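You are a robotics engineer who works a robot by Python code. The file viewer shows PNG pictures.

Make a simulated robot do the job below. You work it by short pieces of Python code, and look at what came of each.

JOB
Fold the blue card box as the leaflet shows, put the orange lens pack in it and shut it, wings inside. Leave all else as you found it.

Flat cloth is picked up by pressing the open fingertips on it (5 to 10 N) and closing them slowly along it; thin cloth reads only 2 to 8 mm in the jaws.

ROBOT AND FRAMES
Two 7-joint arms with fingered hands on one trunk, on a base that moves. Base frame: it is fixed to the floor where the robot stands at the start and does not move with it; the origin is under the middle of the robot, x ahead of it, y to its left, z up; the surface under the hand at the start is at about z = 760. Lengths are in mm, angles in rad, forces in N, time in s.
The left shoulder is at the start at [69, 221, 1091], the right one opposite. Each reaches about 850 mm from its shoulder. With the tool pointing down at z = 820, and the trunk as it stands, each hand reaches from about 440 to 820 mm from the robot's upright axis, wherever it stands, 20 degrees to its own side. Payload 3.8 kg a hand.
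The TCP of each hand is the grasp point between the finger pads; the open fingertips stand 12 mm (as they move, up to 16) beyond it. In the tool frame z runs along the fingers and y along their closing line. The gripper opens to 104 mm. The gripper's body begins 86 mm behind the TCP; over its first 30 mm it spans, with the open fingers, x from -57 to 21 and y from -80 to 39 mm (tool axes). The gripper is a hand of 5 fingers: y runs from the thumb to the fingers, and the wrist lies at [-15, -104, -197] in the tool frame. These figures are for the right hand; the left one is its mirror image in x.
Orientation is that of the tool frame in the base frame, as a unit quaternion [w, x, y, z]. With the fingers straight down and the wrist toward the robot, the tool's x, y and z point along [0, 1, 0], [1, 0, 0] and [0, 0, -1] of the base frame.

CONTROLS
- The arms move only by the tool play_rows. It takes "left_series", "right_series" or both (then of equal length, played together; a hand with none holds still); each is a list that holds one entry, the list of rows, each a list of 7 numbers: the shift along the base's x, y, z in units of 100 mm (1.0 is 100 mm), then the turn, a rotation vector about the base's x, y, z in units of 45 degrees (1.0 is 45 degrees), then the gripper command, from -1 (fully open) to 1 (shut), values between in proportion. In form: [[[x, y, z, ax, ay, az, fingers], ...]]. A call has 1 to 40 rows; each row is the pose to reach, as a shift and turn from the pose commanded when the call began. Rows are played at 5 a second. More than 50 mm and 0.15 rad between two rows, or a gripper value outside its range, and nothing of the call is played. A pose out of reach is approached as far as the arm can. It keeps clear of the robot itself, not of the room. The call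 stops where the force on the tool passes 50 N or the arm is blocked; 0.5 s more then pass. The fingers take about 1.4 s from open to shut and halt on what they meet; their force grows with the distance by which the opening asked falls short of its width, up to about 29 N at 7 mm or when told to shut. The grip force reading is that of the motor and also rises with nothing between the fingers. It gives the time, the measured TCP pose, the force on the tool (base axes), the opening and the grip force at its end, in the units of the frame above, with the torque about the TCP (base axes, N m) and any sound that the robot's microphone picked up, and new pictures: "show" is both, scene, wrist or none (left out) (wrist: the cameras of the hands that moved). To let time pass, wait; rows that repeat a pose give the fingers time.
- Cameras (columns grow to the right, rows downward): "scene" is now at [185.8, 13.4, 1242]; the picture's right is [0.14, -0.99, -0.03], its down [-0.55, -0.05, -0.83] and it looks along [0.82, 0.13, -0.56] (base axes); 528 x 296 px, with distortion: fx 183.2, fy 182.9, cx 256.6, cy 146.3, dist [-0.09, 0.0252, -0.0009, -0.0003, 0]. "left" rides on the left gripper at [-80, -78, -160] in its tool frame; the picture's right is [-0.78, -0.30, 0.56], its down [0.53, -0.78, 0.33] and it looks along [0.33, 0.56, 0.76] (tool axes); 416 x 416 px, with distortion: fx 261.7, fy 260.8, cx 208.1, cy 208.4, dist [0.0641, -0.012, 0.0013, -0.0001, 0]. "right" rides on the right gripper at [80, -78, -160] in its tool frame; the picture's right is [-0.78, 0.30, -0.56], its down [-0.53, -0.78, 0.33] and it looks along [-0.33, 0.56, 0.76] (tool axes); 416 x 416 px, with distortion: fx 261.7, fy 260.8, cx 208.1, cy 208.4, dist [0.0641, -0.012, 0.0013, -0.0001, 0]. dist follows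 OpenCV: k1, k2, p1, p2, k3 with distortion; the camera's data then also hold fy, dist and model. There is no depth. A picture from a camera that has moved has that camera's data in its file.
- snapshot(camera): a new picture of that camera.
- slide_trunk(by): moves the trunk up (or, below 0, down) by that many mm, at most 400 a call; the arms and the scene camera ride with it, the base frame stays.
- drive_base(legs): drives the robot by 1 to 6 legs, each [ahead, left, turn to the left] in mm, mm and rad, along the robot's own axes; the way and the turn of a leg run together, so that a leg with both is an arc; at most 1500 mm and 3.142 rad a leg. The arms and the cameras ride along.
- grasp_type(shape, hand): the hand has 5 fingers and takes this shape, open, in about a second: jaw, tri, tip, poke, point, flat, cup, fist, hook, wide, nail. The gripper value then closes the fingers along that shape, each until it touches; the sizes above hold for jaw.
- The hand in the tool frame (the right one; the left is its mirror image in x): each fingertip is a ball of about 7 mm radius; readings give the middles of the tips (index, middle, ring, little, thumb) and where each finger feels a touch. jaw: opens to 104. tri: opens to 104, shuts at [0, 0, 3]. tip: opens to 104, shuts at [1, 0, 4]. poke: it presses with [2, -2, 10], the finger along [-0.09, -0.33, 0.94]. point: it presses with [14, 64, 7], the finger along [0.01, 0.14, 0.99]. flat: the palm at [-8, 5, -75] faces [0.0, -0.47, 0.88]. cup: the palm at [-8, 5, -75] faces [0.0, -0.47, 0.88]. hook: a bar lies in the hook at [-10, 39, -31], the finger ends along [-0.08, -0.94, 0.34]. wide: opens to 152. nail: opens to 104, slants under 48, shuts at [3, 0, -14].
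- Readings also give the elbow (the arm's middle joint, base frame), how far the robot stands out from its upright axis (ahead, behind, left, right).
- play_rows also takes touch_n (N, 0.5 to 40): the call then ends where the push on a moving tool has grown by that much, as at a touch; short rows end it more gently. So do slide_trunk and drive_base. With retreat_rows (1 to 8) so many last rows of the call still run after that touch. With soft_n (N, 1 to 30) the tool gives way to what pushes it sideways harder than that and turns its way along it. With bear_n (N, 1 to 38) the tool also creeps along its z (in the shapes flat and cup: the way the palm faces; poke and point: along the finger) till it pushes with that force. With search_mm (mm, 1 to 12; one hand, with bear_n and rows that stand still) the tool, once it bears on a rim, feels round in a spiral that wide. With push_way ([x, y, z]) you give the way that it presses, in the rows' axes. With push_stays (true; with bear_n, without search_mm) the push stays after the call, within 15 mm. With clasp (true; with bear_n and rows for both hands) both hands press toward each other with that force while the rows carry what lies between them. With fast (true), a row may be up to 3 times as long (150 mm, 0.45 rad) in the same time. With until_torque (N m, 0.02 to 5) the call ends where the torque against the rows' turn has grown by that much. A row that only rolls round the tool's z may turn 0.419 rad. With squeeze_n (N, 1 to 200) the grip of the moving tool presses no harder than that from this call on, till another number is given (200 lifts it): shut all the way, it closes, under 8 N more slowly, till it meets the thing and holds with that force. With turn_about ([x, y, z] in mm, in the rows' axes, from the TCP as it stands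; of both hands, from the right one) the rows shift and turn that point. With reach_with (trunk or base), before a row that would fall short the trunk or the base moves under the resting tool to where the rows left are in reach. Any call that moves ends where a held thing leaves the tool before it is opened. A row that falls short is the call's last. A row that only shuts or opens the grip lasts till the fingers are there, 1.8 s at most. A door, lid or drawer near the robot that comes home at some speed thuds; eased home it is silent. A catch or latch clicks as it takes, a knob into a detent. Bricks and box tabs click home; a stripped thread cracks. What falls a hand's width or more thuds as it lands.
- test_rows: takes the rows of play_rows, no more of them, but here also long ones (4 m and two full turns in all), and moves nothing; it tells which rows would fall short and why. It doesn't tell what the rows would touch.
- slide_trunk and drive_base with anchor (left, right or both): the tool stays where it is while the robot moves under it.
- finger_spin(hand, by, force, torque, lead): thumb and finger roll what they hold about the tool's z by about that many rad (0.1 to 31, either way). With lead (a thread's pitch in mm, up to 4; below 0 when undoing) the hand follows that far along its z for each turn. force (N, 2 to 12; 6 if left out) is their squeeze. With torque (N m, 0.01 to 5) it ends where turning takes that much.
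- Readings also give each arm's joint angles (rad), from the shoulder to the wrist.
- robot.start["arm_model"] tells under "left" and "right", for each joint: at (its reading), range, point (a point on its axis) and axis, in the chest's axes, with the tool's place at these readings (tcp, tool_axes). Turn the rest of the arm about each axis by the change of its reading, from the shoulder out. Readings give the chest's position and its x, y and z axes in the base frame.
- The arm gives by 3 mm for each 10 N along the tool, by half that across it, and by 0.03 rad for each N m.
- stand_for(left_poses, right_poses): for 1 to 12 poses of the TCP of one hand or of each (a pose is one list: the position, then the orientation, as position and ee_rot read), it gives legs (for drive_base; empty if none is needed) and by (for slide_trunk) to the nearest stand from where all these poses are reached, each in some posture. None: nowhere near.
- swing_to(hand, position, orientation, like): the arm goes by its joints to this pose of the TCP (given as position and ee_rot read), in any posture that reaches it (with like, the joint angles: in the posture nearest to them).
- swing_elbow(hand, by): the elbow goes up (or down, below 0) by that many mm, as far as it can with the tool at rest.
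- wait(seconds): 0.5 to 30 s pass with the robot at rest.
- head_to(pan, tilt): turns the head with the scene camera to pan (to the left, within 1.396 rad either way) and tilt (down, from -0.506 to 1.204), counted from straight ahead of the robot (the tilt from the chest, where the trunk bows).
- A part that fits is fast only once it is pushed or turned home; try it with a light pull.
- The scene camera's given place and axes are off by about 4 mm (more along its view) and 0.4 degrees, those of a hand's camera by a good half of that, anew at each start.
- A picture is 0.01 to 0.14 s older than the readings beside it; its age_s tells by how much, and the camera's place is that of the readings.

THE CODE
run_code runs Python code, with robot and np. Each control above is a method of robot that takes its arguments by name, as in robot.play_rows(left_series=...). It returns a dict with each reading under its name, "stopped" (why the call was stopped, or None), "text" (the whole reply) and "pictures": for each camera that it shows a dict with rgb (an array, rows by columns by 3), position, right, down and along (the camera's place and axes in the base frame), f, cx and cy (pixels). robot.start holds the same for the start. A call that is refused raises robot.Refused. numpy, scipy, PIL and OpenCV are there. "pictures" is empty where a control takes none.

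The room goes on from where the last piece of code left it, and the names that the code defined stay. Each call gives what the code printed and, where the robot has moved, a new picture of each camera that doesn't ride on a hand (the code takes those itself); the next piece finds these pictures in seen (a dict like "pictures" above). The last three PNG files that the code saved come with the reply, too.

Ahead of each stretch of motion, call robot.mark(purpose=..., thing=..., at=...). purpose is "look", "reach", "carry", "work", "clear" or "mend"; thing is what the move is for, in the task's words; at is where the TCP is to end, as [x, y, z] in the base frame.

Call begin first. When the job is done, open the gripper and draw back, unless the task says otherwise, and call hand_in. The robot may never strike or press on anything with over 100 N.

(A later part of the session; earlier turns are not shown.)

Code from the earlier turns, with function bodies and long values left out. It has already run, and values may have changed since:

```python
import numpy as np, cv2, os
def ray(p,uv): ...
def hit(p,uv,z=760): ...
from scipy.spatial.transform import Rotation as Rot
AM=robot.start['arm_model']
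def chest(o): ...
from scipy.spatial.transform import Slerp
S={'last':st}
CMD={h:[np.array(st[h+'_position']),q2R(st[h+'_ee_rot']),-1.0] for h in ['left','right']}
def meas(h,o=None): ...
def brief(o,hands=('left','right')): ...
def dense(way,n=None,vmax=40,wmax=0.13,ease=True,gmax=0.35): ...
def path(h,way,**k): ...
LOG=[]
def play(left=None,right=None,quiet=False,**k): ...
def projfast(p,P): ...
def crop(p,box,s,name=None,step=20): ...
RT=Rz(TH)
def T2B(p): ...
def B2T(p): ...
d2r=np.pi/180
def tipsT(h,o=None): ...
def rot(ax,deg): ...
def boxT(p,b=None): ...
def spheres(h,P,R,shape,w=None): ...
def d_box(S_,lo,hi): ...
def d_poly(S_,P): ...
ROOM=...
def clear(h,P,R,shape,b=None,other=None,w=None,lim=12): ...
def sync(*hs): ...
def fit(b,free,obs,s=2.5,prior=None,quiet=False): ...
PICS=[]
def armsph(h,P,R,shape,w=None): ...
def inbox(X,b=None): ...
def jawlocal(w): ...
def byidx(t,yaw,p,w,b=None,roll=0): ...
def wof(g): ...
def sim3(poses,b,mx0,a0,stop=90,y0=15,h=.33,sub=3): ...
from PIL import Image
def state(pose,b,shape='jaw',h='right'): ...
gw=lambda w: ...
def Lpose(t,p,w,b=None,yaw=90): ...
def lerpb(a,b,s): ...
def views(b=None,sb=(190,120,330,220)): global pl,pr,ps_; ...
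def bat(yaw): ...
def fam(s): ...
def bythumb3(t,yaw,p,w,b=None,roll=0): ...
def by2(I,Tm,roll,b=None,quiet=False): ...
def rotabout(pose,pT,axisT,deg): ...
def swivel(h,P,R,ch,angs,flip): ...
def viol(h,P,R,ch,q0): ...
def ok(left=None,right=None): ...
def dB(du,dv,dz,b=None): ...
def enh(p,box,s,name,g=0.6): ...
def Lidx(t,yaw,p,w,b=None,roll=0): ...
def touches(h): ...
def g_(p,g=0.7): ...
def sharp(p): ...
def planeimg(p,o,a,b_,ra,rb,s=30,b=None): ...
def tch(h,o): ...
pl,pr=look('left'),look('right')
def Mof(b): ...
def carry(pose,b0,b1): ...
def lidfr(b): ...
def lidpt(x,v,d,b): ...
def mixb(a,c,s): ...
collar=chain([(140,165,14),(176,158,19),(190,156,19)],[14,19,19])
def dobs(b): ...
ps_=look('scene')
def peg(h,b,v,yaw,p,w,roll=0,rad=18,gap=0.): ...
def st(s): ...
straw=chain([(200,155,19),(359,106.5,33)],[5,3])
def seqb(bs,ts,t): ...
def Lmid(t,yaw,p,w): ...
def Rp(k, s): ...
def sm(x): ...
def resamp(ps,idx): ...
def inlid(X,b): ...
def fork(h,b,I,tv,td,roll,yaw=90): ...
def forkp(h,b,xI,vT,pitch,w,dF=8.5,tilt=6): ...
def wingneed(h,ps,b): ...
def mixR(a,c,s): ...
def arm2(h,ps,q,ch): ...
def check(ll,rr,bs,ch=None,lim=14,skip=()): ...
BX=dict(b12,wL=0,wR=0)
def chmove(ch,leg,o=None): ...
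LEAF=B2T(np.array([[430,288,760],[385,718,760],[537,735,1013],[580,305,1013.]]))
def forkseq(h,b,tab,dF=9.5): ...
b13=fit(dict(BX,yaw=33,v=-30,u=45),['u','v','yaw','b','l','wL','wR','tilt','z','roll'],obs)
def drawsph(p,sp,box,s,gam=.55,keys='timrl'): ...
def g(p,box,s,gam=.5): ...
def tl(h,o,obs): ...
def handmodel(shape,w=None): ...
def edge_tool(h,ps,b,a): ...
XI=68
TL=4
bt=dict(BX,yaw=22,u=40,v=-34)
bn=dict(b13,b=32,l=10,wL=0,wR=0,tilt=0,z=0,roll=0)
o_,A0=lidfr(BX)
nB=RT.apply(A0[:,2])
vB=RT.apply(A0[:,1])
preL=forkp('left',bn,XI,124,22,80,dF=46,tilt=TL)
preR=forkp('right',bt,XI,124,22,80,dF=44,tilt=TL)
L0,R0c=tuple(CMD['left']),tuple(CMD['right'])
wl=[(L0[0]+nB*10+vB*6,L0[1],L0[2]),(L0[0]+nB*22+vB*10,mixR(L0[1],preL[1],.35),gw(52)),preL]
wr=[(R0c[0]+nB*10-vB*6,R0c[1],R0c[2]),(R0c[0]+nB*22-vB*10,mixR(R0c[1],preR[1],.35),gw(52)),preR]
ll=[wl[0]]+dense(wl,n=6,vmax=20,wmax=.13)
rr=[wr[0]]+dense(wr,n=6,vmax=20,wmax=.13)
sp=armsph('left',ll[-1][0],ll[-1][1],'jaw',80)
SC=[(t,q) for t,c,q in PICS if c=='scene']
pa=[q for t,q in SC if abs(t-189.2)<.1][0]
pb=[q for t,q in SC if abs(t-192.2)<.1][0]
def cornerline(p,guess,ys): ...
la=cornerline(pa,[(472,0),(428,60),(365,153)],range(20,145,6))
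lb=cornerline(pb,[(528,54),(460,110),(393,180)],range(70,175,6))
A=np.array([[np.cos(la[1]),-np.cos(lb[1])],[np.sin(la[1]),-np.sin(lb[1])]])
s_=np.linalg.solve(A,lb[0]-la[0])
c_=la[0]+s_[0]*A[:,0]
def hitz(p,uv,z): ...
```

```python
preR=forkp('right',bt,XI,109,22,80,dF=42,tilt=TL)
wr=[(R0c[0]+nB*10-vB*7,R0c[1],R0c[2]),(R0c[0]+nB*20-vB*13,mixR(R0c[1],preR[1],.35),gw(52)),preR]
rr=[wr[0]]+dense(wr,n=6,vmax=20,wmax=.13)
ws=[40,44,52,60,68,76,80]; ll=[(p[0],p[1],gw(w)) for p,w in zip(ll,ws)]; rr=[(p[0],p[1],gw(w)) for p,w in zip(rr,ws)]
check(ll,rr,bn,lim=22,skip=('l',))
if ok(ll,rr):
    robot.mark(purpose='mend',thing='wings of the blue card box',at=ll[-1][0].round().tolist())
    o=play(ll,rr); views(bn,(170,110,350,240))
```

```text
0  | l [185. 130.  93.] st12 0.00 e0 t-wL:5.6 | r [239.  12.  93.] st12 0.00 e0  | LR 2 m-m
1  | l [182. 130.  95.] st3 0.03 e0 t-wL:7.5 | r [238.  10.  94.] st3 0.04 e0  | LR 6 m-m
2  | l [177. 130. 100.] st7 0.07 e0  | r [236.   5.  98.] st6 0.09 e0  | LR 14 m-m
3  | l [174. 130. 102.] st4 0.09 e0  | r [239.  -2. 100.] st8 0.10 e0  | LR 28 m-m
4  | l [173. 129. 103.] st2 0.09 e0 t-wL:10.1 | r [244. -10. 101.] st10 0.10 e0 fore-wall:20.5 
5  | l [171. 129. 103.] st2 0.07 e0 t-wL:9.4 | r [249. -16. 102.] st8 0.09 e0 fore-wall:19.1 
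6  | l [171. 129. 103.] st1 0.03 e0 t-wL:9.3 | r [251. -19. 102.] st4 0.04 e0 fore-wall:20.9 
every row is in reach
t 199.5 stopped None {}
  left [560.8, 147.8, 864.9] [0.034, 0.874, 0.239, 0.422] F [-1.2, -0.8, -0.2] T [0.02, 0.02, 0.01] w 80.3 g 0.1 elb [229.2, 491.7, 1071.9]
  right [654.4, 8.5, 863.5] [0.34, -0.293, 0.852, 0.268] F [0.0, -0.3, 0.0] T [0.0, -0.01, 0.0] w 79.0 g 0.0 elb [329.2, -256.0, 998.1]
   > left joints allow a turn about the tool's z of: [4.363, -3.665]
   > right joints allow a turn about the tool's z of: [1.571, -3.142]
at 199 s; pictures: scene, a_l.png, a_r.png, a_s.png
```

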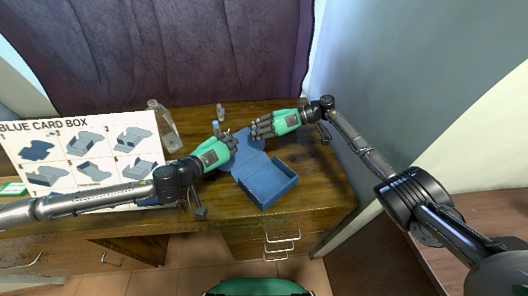

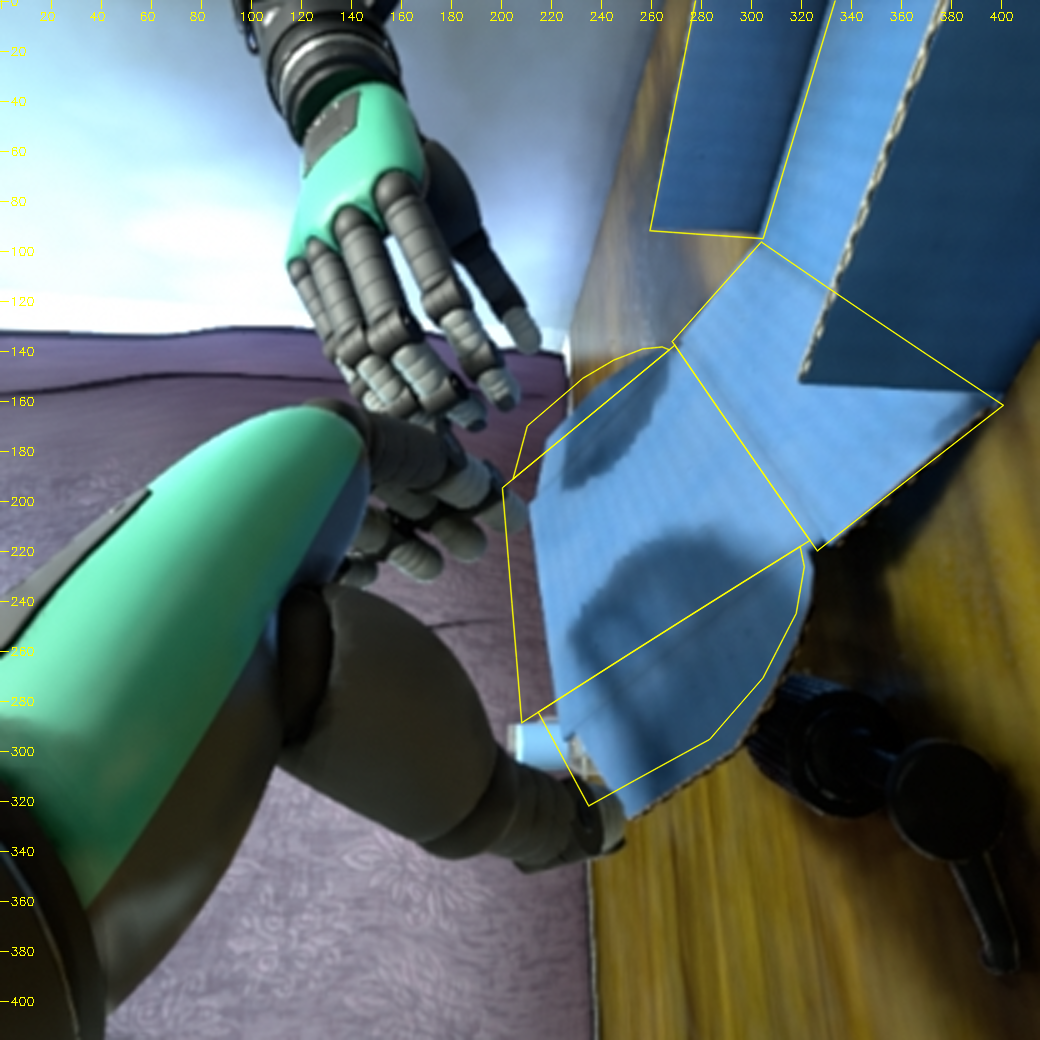

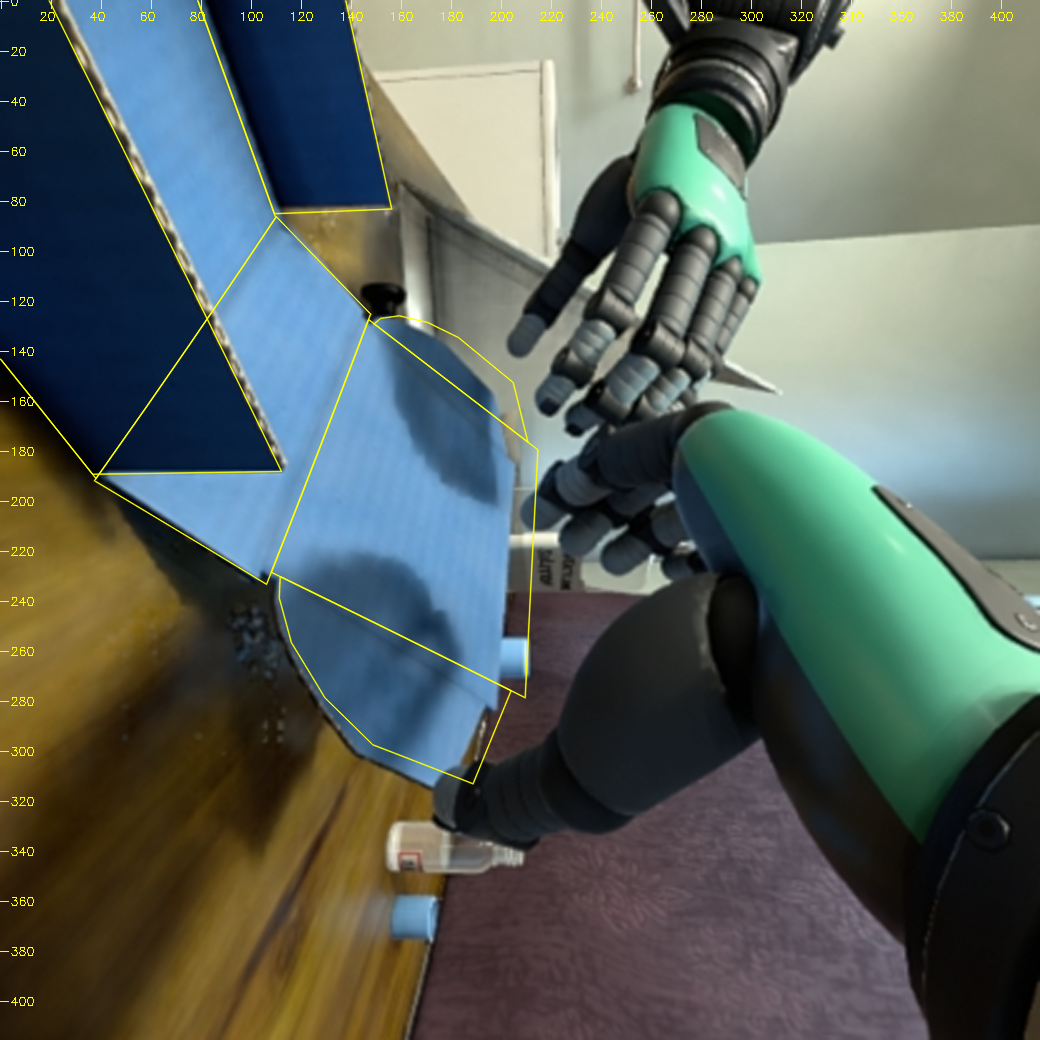

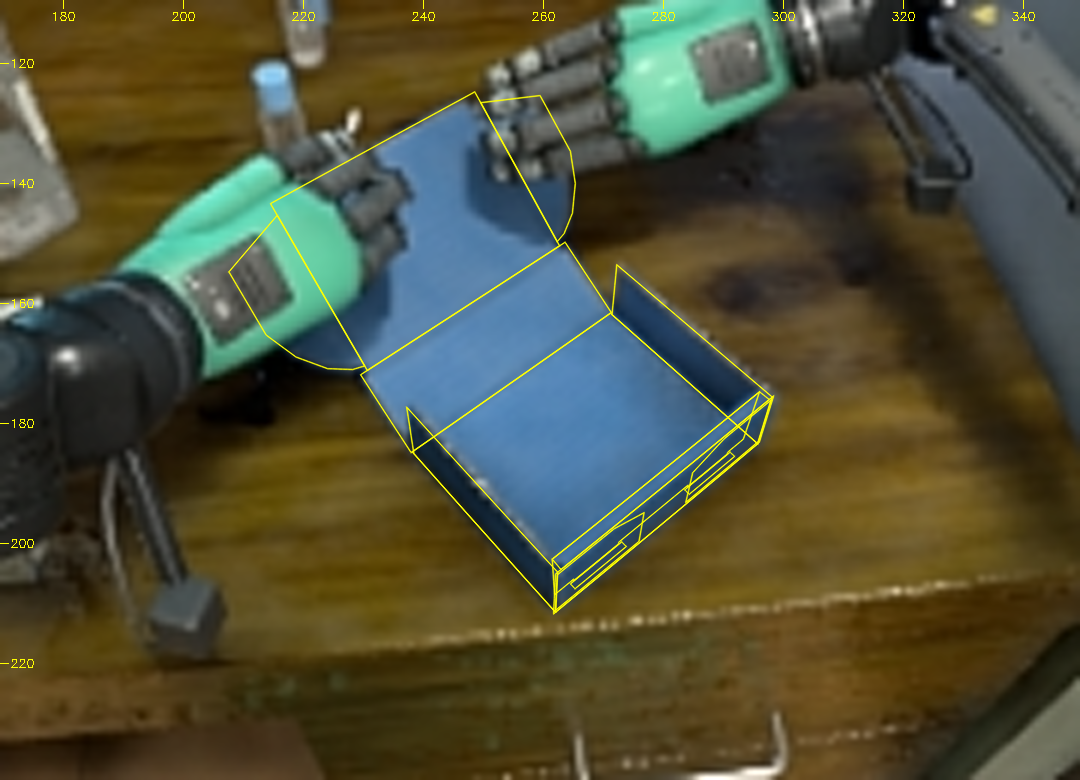

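```python
obs=[(pl,'l',3,(531,506)),(pl,'l',2,(560,738)),(pl,'wL',2,(628,819)),(pl,'wL',3,(742,747)),(pl,'sR',2,(651,233)),(pl,'sL',2,(801,383)),(pl,'sR',1,(762,240)),(pl,'b',2,(820,551)),(pl,'wR',2,(547,443)),
(pr,'l',3,(496,710)),(pr,'wR',3,(357,755)),(pr,'wR',(2,3),(420,782)),(pr,'b',3,(262,579)),(pr,'sR',2,(284,470)),(pr,'sR',1,(97,474)),(pr,'sL',2,(391,209)),(pr,'l',2,(514,463)),(pr,'wL',2,(494,398))]
b14=fit(dict(bn,b=30,l=6),['u','v','yaw','b','l','wL','wR'],obs)
views(b14,(170,110,350,240)); print(dobs(b14))
for h in('left','right'): print(inlid(tipsT(h),b14).tolist())
print(projfast(pl,T2B(np.vstack([collar[:,:3],straw[[0,-1],:3]])))*2.5); print(collar,straw[[0,-1]])
```

```text
{'u': 48.8, 'v': -50.7, 'yaw': 34.1, 'sL': np.float64(90.0), 'sR': np.float64(90.0), 'eL': np.float64(90.0), 'eR': np.float64(90.0), 'f': np.float64(90.0), 't': np.float64(90.0), 'i': np.float64(90.0), 'b': 30.6, 'l': 3.0, 'wL': -2.6, 'wR': -0.5, 'tilt': 0, 'z': 0, 'roll': 0} res [-1.6, -0.3, -0.5, 1.1, 0.2, 1.4, -2.7, 1.5, -0.5, -1.1, 0.1, 0.5, 0.3, -0.8, 0.4, -0.5, -0.3, -0.8, -1.2, -0.3, -0.9, -1.1, 0.1, 0.5, 3.0, -1.3, 1.2, -2.3, 0.7, 0.0, -0.6, -0.0, 0.1, -0.7, -1.0]
15.1
[[62.6, 35.9, 56.7], [80.1, 36.1, 60.5], [95.7, 38.1, 68.0], [106.6, 41.3, 86.2], [77.2, 124.2, 24.1]]
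[[55.0, -38.9, 60.9], [71.7, -41.3, 64.5], [84.8, -44.9, 72.0], [97.6, -49.2, 90.7], [53.1, -131.4, 38.4]]
[[933.44413623 783.28646188]
 [900.78291023 774.00917563]
 [871.66688462 765.7577249 ]
 [845.54573568 758.372384  ]
 [821.97666593 751.72432139]
 [821.97666593 751.72432139]
 [796.04318532 745.17479817]
 [779.83397615 742.4517455 ]
 [610.26953556 659.59000741]]
[[140.   165.    14.    14.  ]
 [149.   163.25  15.25  15.25]
 [158.   161.5   16.5   16.5 ]
 [167.   159.75  17.75  17.75]
 [176.   158.    19.    19.  ]
 [176.   158.    19.    19.  ]
 [190.   156.    19.    19.  ]] [[200.  155.   19.    5. ]
 [359.  106.5  33.    3. ]]
at 199 s; pictures: a_l.png, a_r.png, a_s.png
```

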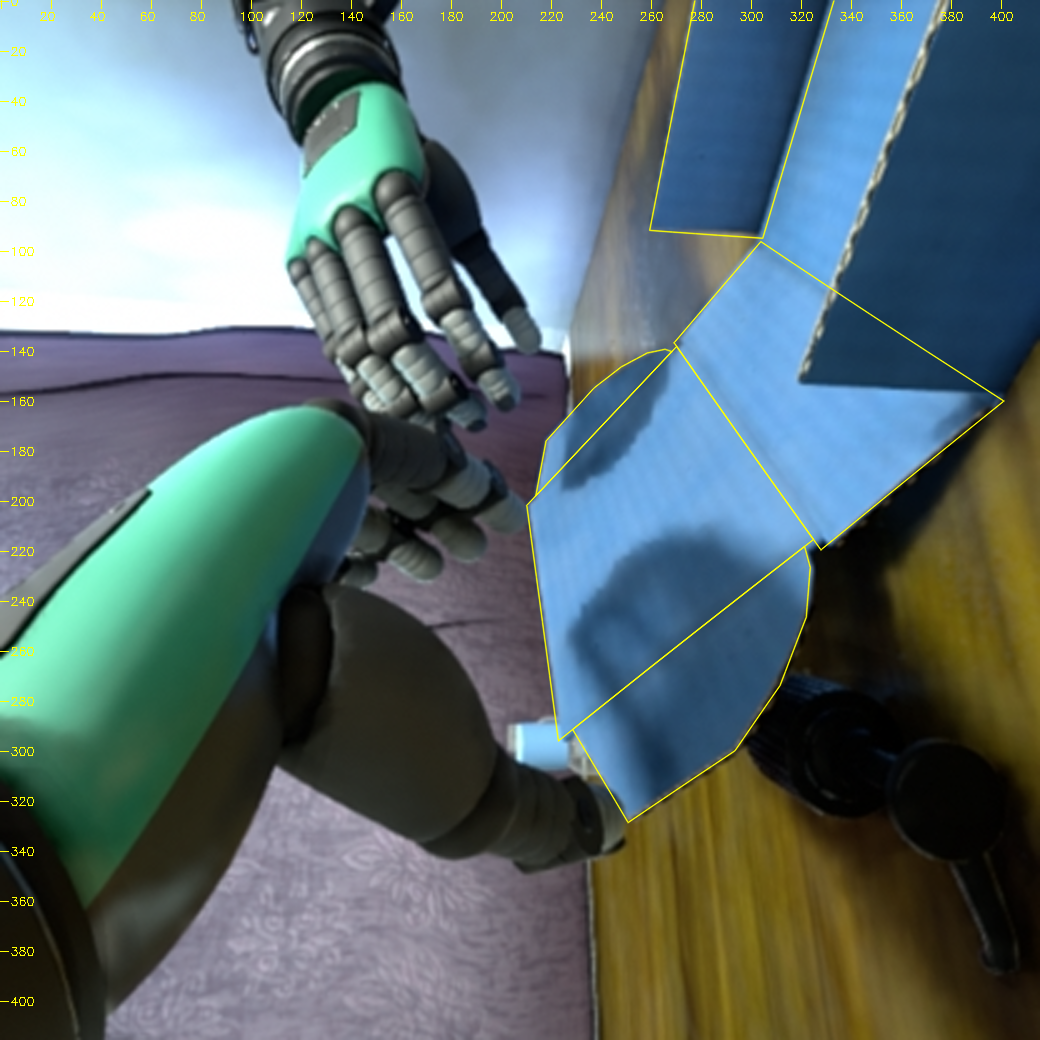

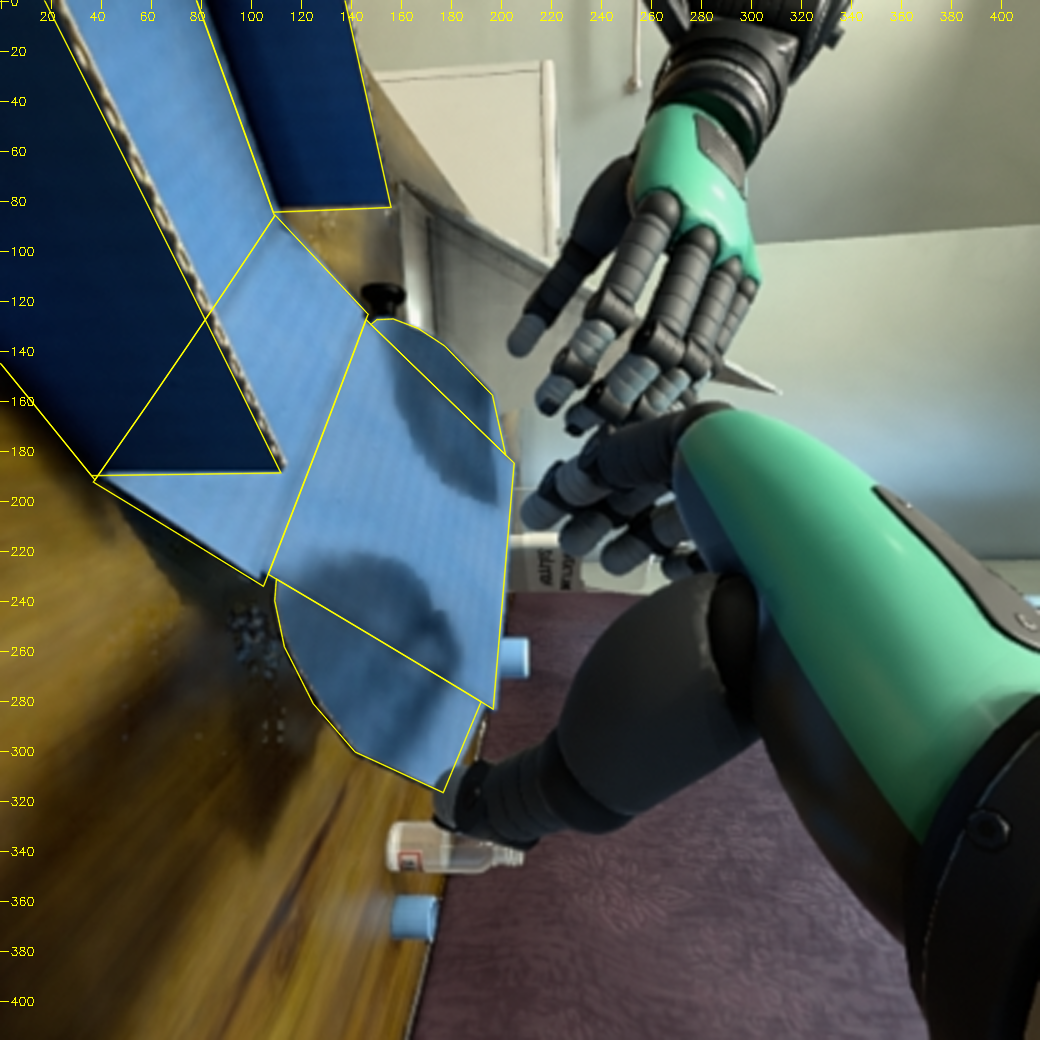

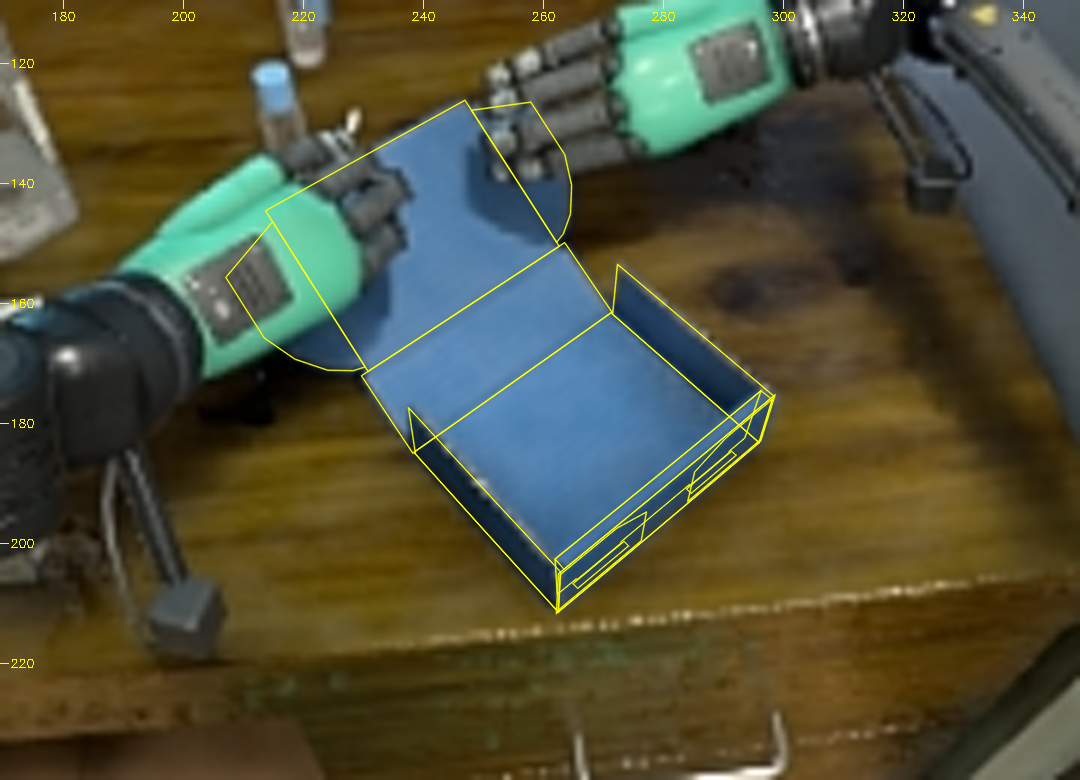

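```python
BX=dict(b14,wL=0,wR=0)
def turnbox(b,c,dy):
    C=boxT([c,0,0],b); r=dict(b,yaw=b['yaw']+dy); q=C-rot([0,0,1],r['yaw'])@[c,0,0]; r['u'],r['v']=q[:2]; return r
bt=turnbox(BX,35,-9.5); print(bt['u'],bt['v'],bt['yaw'],dobs(bt))
XI=64;TL=12
PUMP=np.vstack([collar,straw])
def dsp(A,B): return (np.linalg.norm(A[:,None,:3]-B[None,:,:3],axis=2)-A[:,None,3]-B[None,:,3]).min()
def touchv(h,b,a,pit,w,dF,itf=0.):
    return forkseq(h,b,((a,pit,w,itf),),dF=dF)[0][2]
v1=touchv('left',BX,0,23,80,20); v2=touchv('left',BX,0,24,80,8.5); print(v1,v2)
wl=[forkp('left',BX,XI,125,23,80,dF=38,tilt=TL),forkp('left',BX,XI,123,23,80,dF=22,tilt=TL),forkp('left',BX,XI,v1+1,23,80,dF=20,tilt=TL)]
wl+=[forkp('left',turnbox(BX,35,-9.5*k),XI,v1,23,80,dF=20,tilt=TL) for k in(.25,.5,.75,1)]+[forkp('left',bt,XI,(v1+v2)/2+.5,23.5,80,dF=14,tilt=TL),forkp('left',bt,XI,v2+.5,24,80,dF=9,tilt=TL)]
hookR=forkp('right',bt,XI,v2+3,24,80,dF=9,tilt=TL)
for p in wl:
    sp=spheres('left',p[0],p[1],'jaw',80); print(B2T(p[0]).round(),'pump',round(dsp(sp['t'],PUMP)),'leaf',min(round(d_poly(v,LEAF)) for v in sp.values()))
print(robot.start['chest position'],robot.start['chest axes'],robot.start['trunk travel left (down, up)'])
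ch=chest(S['last']); ch0=(np.array(robot.start['chest position'])+[52.6,30,0],np.array(robot.start['chest axes']).T)
for nm,c_ in(('now',ch),('low',ch0)):
    for h,p in(('left',wl[1]),('left',wl[-1]),('right',hookR)):
        sp,q,e=arm2(h,p,np.array(S['last'][h+'_joint angles']),c_); rg=np.array(AM[h]['range'])
        print(nm,h,round(e),q.round(1),round(min((rg[:,1]-q).min(),(q-rg[:,0]).min()),2),'wall',{k:round(d_box(sp[k],*ROOM['wall'])) for k in('fore','wrist')},'tab',round(d_box(sp['cam'],*ROOM['table'])))
```

```text
45.95884789513991 -45.64746291940058 24.6 17.4
112.75 106.5
[181. 137.  89.] pump 34 leaf 86
[189. 141.  76.] pump 24 leaf 74
[195. 134.  74.] pump 19 leaf 75
[202. 128.  74.] pump 17 leaf 71
[209. 122.  74.] pump 17 leaf 66
[215. 117.  74.] pump 19 leaf 58
[221. 111.  74.] pump 22 leaf 49
[225. 110.  69.] pump 20 leaf 43
[229. 109.  64.] pump 17 leaf 37
[30.9, -0.2, 1099.9] [[0.9785, 0.0, -0.2061], [0.0, 1.0, 0.0], [0.2061, 0.0, 0.9785]] [-175.0, 281.0]
now left 0 [ 1.   1.1 -1.5  2.  -0.4 -0.6  0.7] 0.47 wall {'fore': 500, 'wrist': 465} tab 73
now left 0 [ 1.   0.9 -1.5  1.8 -0.4 -0.3  0.7] 0.7 wall {'fore': 498, 'wrist': 454} tab 59
now right 12 [ 1.2  0.  -0.6  0.2 -1.3  1.5  0.4] 0.16 wall {'fore': 64, 'wrist': 45} tab 59
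low left 0 [ 1.2  1.2 -1.5  2.3 -0.1 -0.6  0.5] 0.22 wall {'fore': 500, 'wrist': 465} tab 73
low left 0 [ 1.3  1.1 -1.6  2.1 -0.  -0.4  0.5] 0.45 wall {'fore': 498, 'wrist': 454} tab 59
low right 0 [ 1.2  0.2 -0.6  0.7 -1.3  1.5  0.7] 0.5 wall {'fore': 21, 'wrist': 45} tab 59
at 199 s; pictures: none, as the robot has not moved
```

```python
def chmix(k):
    Rm=Slerp([0,1],Rot.from_matrix([ch[1],ch0[1]]))(k).as_matrix(); return (ch[0]+(ch0[0]-ch[0])*k,Rm)
for dz in(28,38):
    c_=chmix(dz/70)
    for h,p in(('left',wl[1]),('right',hookR),('right',forkp('right',bt,XI,v2,24,80,dF=8.5,tilt=TL)),('right',forkp('right',bt,XI,105,13,67,dF=8.5,tilt=TL)),('right',forkp('right',bt,XI,99,3.5,50,dF=8.5,tilt=TL))):
        sp,q,e=arm2(h,p,np.array(S['last'][h+'_joint angles']),c_); rg=np.array(AM[h]['range'])
        print(dz,h,round(e,1),q.round(2),round(min((rg[:,1]-q).min(),(q-rg[:,0]).min()),2),'wall',{k:round(d_box(sp[k],*ROOM['wall'])) for k in('fore','wrist')})
    for h in('left','right'):
        p=CMD[h]; sp=spheres(h,p[0]-[0,0,dz],p[1],'jaw',80); print('  ',h,clear(h,p[0]-[0,0,dz],p[1],'jaw',BX,w=80,lim=24),round(dsp(sp['t'],PUMP)))
print(AM['right']['range'])
```

```text
28 left 0.0 [ 1.06  1.12 -1.49  2.15 -0.29 -0.59  0.65] 0.36 wall {'fore': 500, 'wrist': 465}
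28 right 3.1 [ 1.3   0.04 -0.63  0.2  -1.32  1.53  0.44] 0.16 wall {'fore': 61, 'wrist': 45}
28 right 2.7 [ 1.3   0.03 -0.63  0.2  -1.32  1.53  0.44] 0.17 wall {'fore': 63, 'wrist': 48}
28 right 0.0 [ 1.03  0.26 -0.67  0.92 -1.41  1.3   0.82] 0.66 wall {'fore': 20, 'wrist': 61}
28 right 0.0 [ 0.95  0.35 -0.69  1.2  -1.58  1.15  1.04] 0.75 wall {'fore': 13, 'wrist': 78}
   left t-wL:4.4 t-pump:14.1 21
   right  168
38 left 0.0 [ 1.09  1.14 -1.48  2.18 -0.25 -0.61  0.62] 0.33 wall {'fore': 500, 'wrist': 465}
38 right 0.3 [ 1.3   0.06 -0.63  0.28 -1.32  1.55  0.49] 0.24 wall {'fore': 57, 'wrist': 45}
38 right 0.2 [ 1.28  0.07 -0.63  0.33 -1.31  1.54  0.51] 0.29 wall {'fore': 55, 'wrist': 48}
38 right 0.0 [ 1.04  0.28 -0.66  0.98 -1.42  1.3   0.86] 0.68 wall {'fore': 15, 'wrist': 61}
38 right 0.0 [ 0.96  0.36 -0.68  1.24 -1.58  1.16  1.07] 0.76 wall {'fore': 10, 'wrist': 78}
   left t-pump:4.1 t-wL:6.7 12
   right  167
[[-1.15192, 2.96706], [-0.40143, 2.56563], [-2.56563, 2.56563], [0.03491, 2.51327], [-2.86234, 2.86234], [-2.00713, 2.00713], [-3.00197, 3.00197]]
at 199 s; pictures: none, as the robot has not moved
```

```python
crop(ps_,(150,190,400,296),4,'/tmp/a_s.png')
for z in(200,280,350): print(z,hitz(ps_,[258,279],z).round(),hitz(ps_,[212,290],z).round(),hitz(ps_,[305,290],z).round())
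print('cab foot',hitz(ps_,[243,260],0).round(),hitz(ps_,[310,257],0).round())
bt=turnbox(BX,35,-11); XI=60;TL=12
v2=touchv('right',bt,0,22,86,8.5); print(v2)
for leg in([35,45,0],[40,60,0]):
    c_=chmove(ch,leg)
    for h,p in(('left',wl[1]),('left',forkp('left',bt,XI,85,-12,18,dF=8.5,tilt=TL)),('right',forkp('right',bt,XI,v2+3,22,86,dF=8.5,tilt=TL)),('right',forkp('right',bt,XI,105,13,67,dF=8.5,tilt=TL)),('right',forkp('right',bt,XI,99,3.5,50,dF=8.5,tilt=TL))):
        sp,q,e=arm2(h,p,np.array(S['last'][h+'_joint angles']),c_); rg=np.array(AM[h]['range'])
        print(leg,h,round(e,1),q.round(2),round(min((rg[:,1]-q).min(),(q-rg[:,0]).min()),2),'wall',{k:round(d_box(sp[k],*ROOM['wall'])) for k in('fore','wrist')},'leaf',min(round(d_poly(v,LEAF)) for v in sp.values()))
```

```text
200 [282.  26. 200.] [234. 252. 200.] [ 232. -205.  200.]
280 [275.  26. 280.] [230. 236. 280.] [ 228. -188.  280.]
350 [269.  26. 350.] [227. 222. 350.] [ 225. -173.  350.]
cab foot [403. 119.   0.] [ 415. -307.    0.]
108.5
[35, 45, 0] left 0.0 [ 0.94  0.98 -1.53  2.13 -0.41 -0.73  0.68] 0.38 wall {'fore': 500, 'wrist': 465} leaf 74
[35, 45, 0] left 0.0 [ 1.17  0.54 -1.54  1.91  0.19 -1.32  0.29] 0.61 wall {'fore': 367, 'wrist': 352} leaf 125
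[35, 45, 0] right 0.0 [ 0.99  0.27 -0.62  0.68 -1.3   1.48  0.57] 0.53 wall {'fore': 47, 'wrist': 43} leaf 279
[35, 45, 0] right 0.0 [ 0.85  0.4  -0.62  1.07 -1.38  1.29  0.79] 0.72 wall {'fore': 27, 'wrist': 56} leaf 276
[35, 45, 0] right 0.0 [ 0.76  0.48 -0.63  1.32 -1.53  1.13  0.99] 0.88 wall {'fore': 22, 'wrist': 74} leaf 273
[40, 60, 0] left 0.0 [ 0.94  0.94 -1.54  2.14 -0.41 -0.77  0.67] 0.38 wall {'fore': 500, 'wrist': 465} leaf 74
[40, 60, 0] left 0.0 [ 1.16  0.5  -1.54  1.89  0.18 -1.35  0.29] 0.62 wall {'fore': 367, 'wrist': 352} leaf 120
[40, 60, 0] right 0.0 [ 0.97  0.31 -0.61  0.72 -1.29  1.49  0.58] 0.51 wall {'fore': 50, 'wrist': 43} leaf 279
[40, 60, 0] right 0.0 [ 0.83  0.44 -0.61  1.1  -1.37  1.3   0.78] 0.7 wall {'fore': 31, 'wrist': 56} leaf 276
[40, 60, 0] right 0.0 [ 0.74  0.52 -0.61  1.35 -1.52  1.14  0.97] 0.86 wall {'fore': 27, 'wrist': 74} leaf 273
at 199 s; pictures: a_s.png
```

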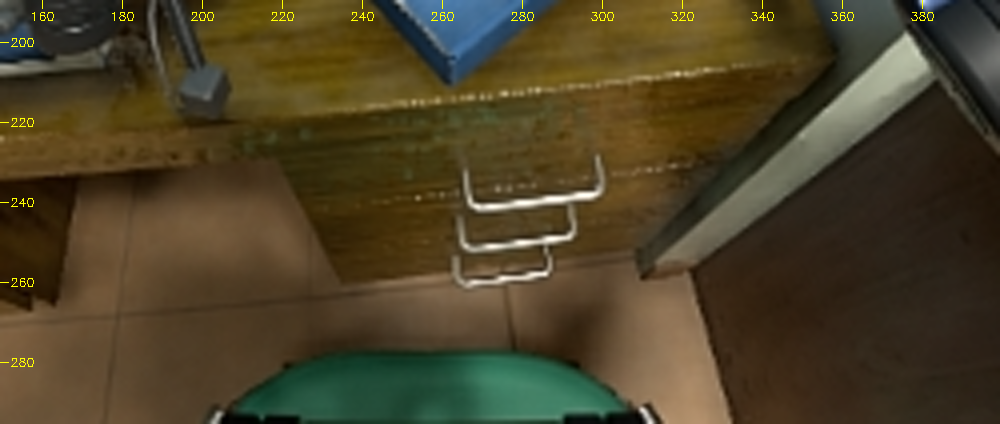

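```python
robot.mark(purpose='mend',thing='wings of the blue card box',at=meas('right')[0].round().tolist())
o=robot.drive_base(legs=[[40,55,0]],anchor='both'); S['last']=o; LOG.append(o); brief(o,['left','right']); sync('left','right')
print(o['robot x, y, heading'],o['chest position'],o['stands out'])
XI=62;TL=12
bt=turnbox(BX,35,-11)
v1=touchv('left',BX,0,21,86,19); v2=touchv('left',BX,0,22,86,8.5); print(v1,v2)
XI=67
wl=[forkp('left',BX,XI,125,21,86,dF=38,tilt=TL),forkp('left',BX,XI,123,21,86,dF=22,tilt=TL),forkp('left',BX,XI,v1+1.5,21,86,dF=19,tilt=TL)]
wl+=[forkp('left',turnbox(BX,35,-11*k),XI,v1,21,86,dF=19,tilt=TL) for k in(.2,.45,.7,.9,1)]+[forkp('left',bt,XI,(v1+v2)/2+.5,21.5,86,dF=14,tilt=TL),forkp('left',bt,XI,v2+.5,22,86,dF=9.5,tilt=TL)]
XI=62
hookR=forkp('right',bt,XI,v2+4,22,86,dF=9.5,tilt=TL)
ll=[mixp for mixp in path('left',[wl[0]],n=2,ease=False)]+wl[1:]
rr=path('right',[forkp('right',bt,XI,v2+6,22,86,dF=30,tilt=TL),hookR],n=6); rr+=[rr[-1]]*(len(ll)-len(rr))
ll=[(p[0],p[1],gw(86)) for p in ll]; rr=[(p[0],p[1],gw(86)) for p in rr]
bs=[BX]*4+[turnbox(BX,35,-11*k) for k in(.2,.45,.7,.9,1,1,1)]
check(ll,rr,bs,lim=16); print([round(dsp(spheres('left',p[0],p[1],'jaw',86)['t'],PUMP)) for p in ll]); okk=ok(ll,rr)
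views(BX,(170,110,390,270))
```

```text
t 203.6 stopped stopped in leg 1: the robot was blocked (the scanner: something stands in the base's way); the commanded pose is now the measured one {}
  left [560.7, 147.3, 865.1] [0.034, 0.874, 0.238, 0.422] F [-0.5, -0.3, 0.3] T [0.03, 0.03, 0.02] w 80.4 g 0.1 elb [275.2, 518.4, 1052.3]
  right [654.4, 6.1, 862.9] [0.34, -0.292, 0.853, 0.266] F [-0.3, -0.4, 0.0] T [0.01, -0.02, 0.0] w 79.0 g 0.1 elb [326.5, -256.0, 981.1]
   > stops so far: 1
   > stopped in leg 1: the robot was blocked (the scanner: something stands in the base's way); the commanded pose is now the measured one
[86.8, 71.8, -0.005] [89.6, 71.9, 1174.0] [615.0, 378.0, 508.0, 402.0]
113.5 108.5
0  | l [178. 133.  98.] st10 0.01 e0  | r [253. -21. 100.] st5 0.01 e0  
1  | l [184. 136.  91.] st10 0.01 e0 t-wL:6.3 | r [260. -21.  93.] st10 0.01 e0  
2  | l [193. 139.  78.] st16 0.00 e0 t-wL:7.2 | r [268. -22.  85.] st12 0.01 e0  
3  | l [199. 133.  75.] st9 0.00 e0 t-wL:1.7 t-pump:13.6 | r [275. -20.  76.] st11 0.01 e0  
4  | l [206. 127.  75.] st9 0.04 e0 t-wL:0.5 t-pump:13.6 | r [280. -17.  68.] st10 0.00 e0  
5  | l [213. 121.  75.] st10 0.05 e0 t-wL:0.5 t-pump:13.6 | r [282. -16.  64.] st5 0.00 e0 i-l:3.1 m-l:6.7 
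6  | l [220. 114.  75.] st10 0.05 e0 t-wL:0.5 t-pump:13.6 | r [282. -16.  64.] st0 0.00 e0 i-l:2.2 m-l:5.8 | LR 34 m-m
7  | l [226. 109.  75.] st8 0.04 e0 t-wL:0.5 t-pump:13.6 | r [282. -16.  64.] st0 0.00 e0 i-l:1.7 m-l:5.2 t-wR:7.2 | LR 27 m-m
8  | l [228. 106.  75.] st4 0.02 e0 t-wL:0.5 t-pump:13.6 | r [282. -16.  64.] st0 0.00 e0 i-l:1.5 t-wR:3.9 m-l:5.0 | LR 24 m-m
9  | l [232. 105.  71.] st6 0.01 e0 t-wL:1.6 i-l:6.0 t-pump:8.9 | r [282. -16.  64.] st0 0.00 e0 i-l:1.5 t-wR:3.9 m-l:5.0 | LR 22 m-m
10  | l [235. 104.  67.] st5 0.01 e0 t-wL:0.7 i-l:1.5 t-pump:4.6 m-l:5.0 | r [282. -16.  64.] st0 0.00 e0 i-l:1.5 t-wR:3.9 m-l:5.0 | LR 20 i-i
[43, 37, 26, 22, 20, 20, 22, 25, 27, 24, 19]
every row is in reach
at 204 s; pictures: scene, a_l.png, a_r.png, a_s.png
```

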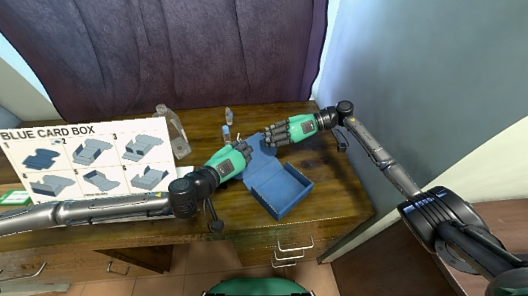

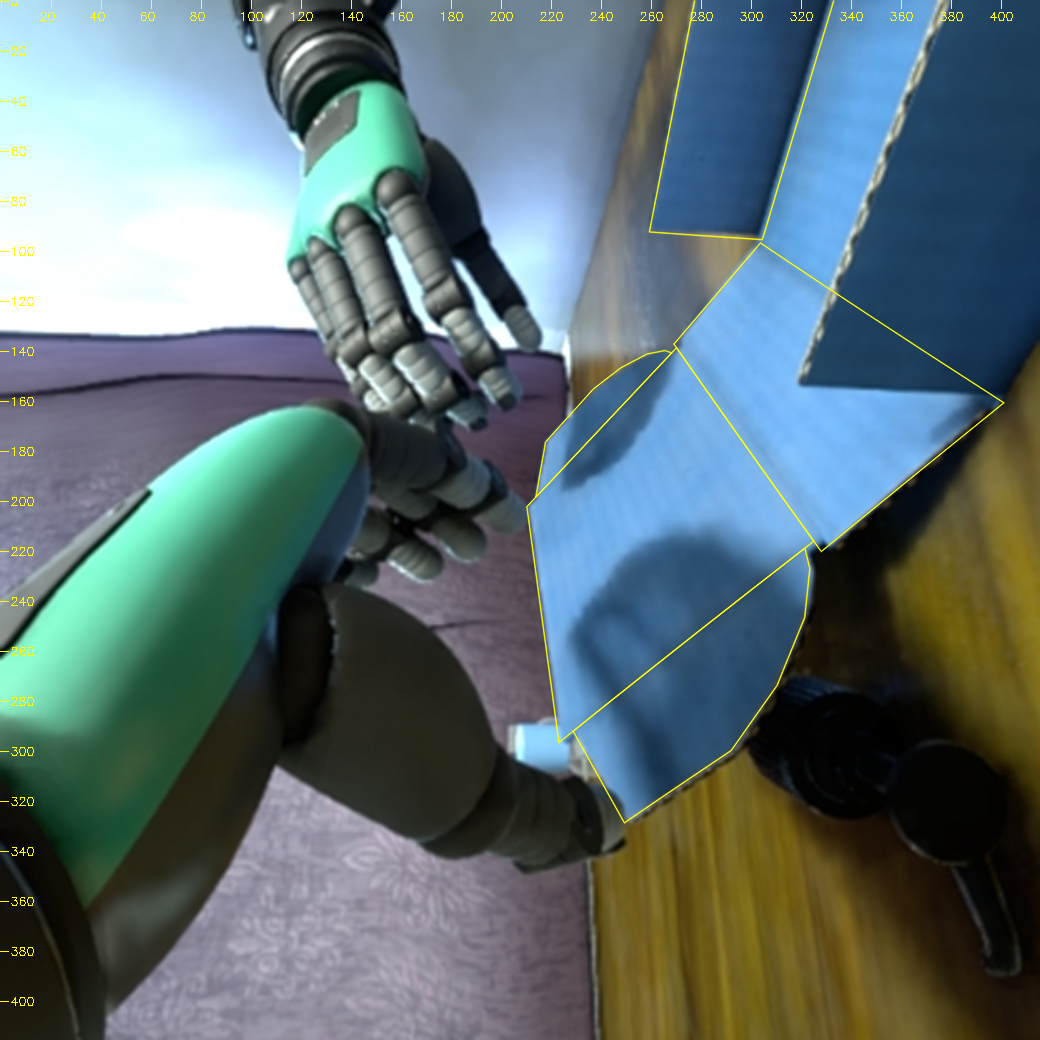

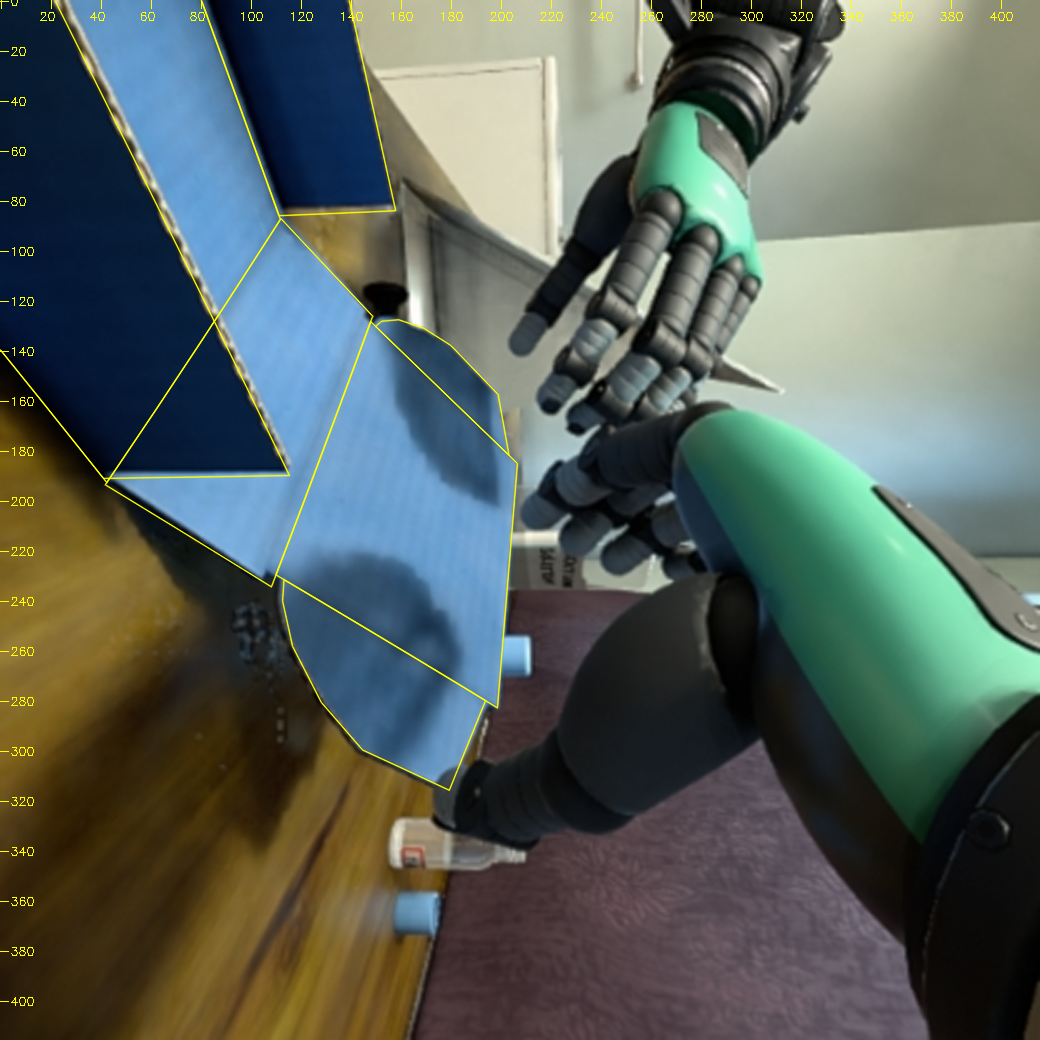

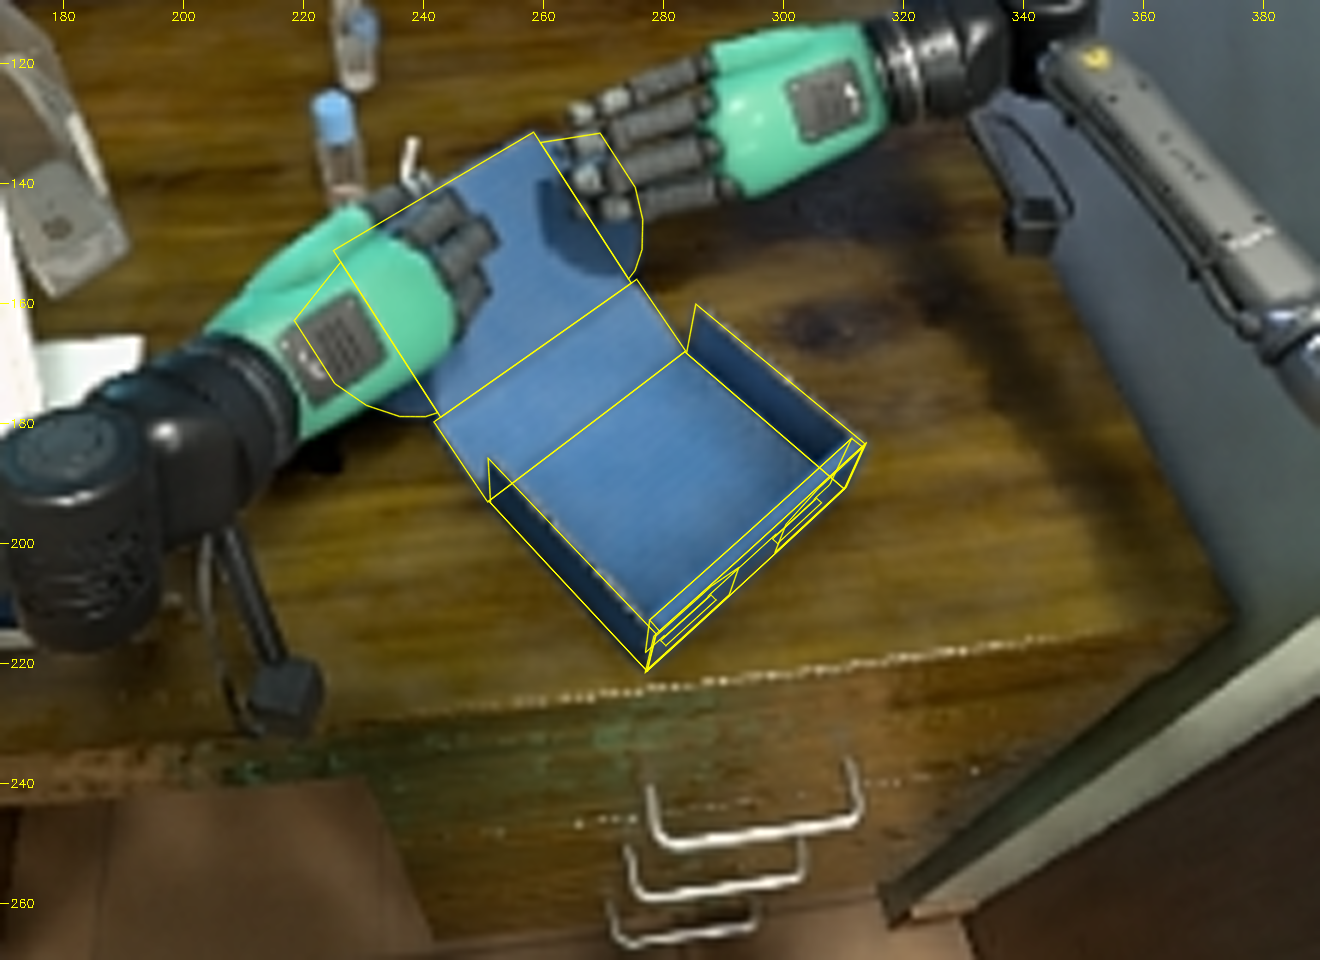

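```python
XI=62
midR=forkp('right',bt,XI,v1+4,21,86,dF=19,tilt=TL)
rr=path('right',[forkp('right',bt,XI,v1+4,21,86,dF=32,tilt=TL),midR],n=7)+[midR,midR,forkp('right',bt,XI,(v1+v2)/2+2.5,21.5,86,dF=14,tilt=TL),forkp('right',bt,XI,v2+1.5,22,86,dF=9.5,tilt=TL)]
rr=[(p[0],p[1],gw(86)) for p in rr]
if ok(ll,rr):
    robot.mark(purpose='mend',thing='wings of the blue card box',at=ll[-1][0].round().tolist())
    o=play(ll,rr); views(bt,(170,110,390,270))
    for h in('left','right'): print(inlid(tipsT(h),bt).tolist())
```

```text
every row is in reach
t 206.3 stopped None {}
  left [628.1, 130.1, 825.8] [0.07, 0.894, 0.157, 0.413] F [-2.4, 4.1, 0.3] T [0.01, 0.05, 0.05] w 85.6 g 0.1 elb [299.4, 496.6, 1047.0]
  right [684.7, 15.2, 825.5] [0.327, -0.299, 0.857, 0.264] F [1.4, -2.6, 1.0] T [-0.05, -0.03, -0.04] w 87.6 g 0.2 elb [364.3, -208.5, 1007.6]
   > left_touch: [-, -, -, -, [0.4, -47.6, -11.4]]
   > right_touch: [-, -, -, -, [-0.2, -48.6, -8.6]]
   > left joints allow a turn about the tool's z of: [0.873, -2.793]
   > right joints allow a turn about the tool's z of: [1.745, -3.142]
   > stops so far: 1
[[67.5, 15.2, 7.6], [83.7, 16.2, 10.9], [100.3, 17.6, 18.2], [110.9, 23.0, 35.6], [81.4, 114.0, -26.9]]
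[[61.5, -16.1, 11.1], [78.4, -16.6, 14.2], [94.2, -18.1, 22.1], [106.0, -24.1, 39.6], [76.1, -115.4, -24.4]]
at 206 s; pictures: scene, a_l.png, a_r.png, a_s.png
```

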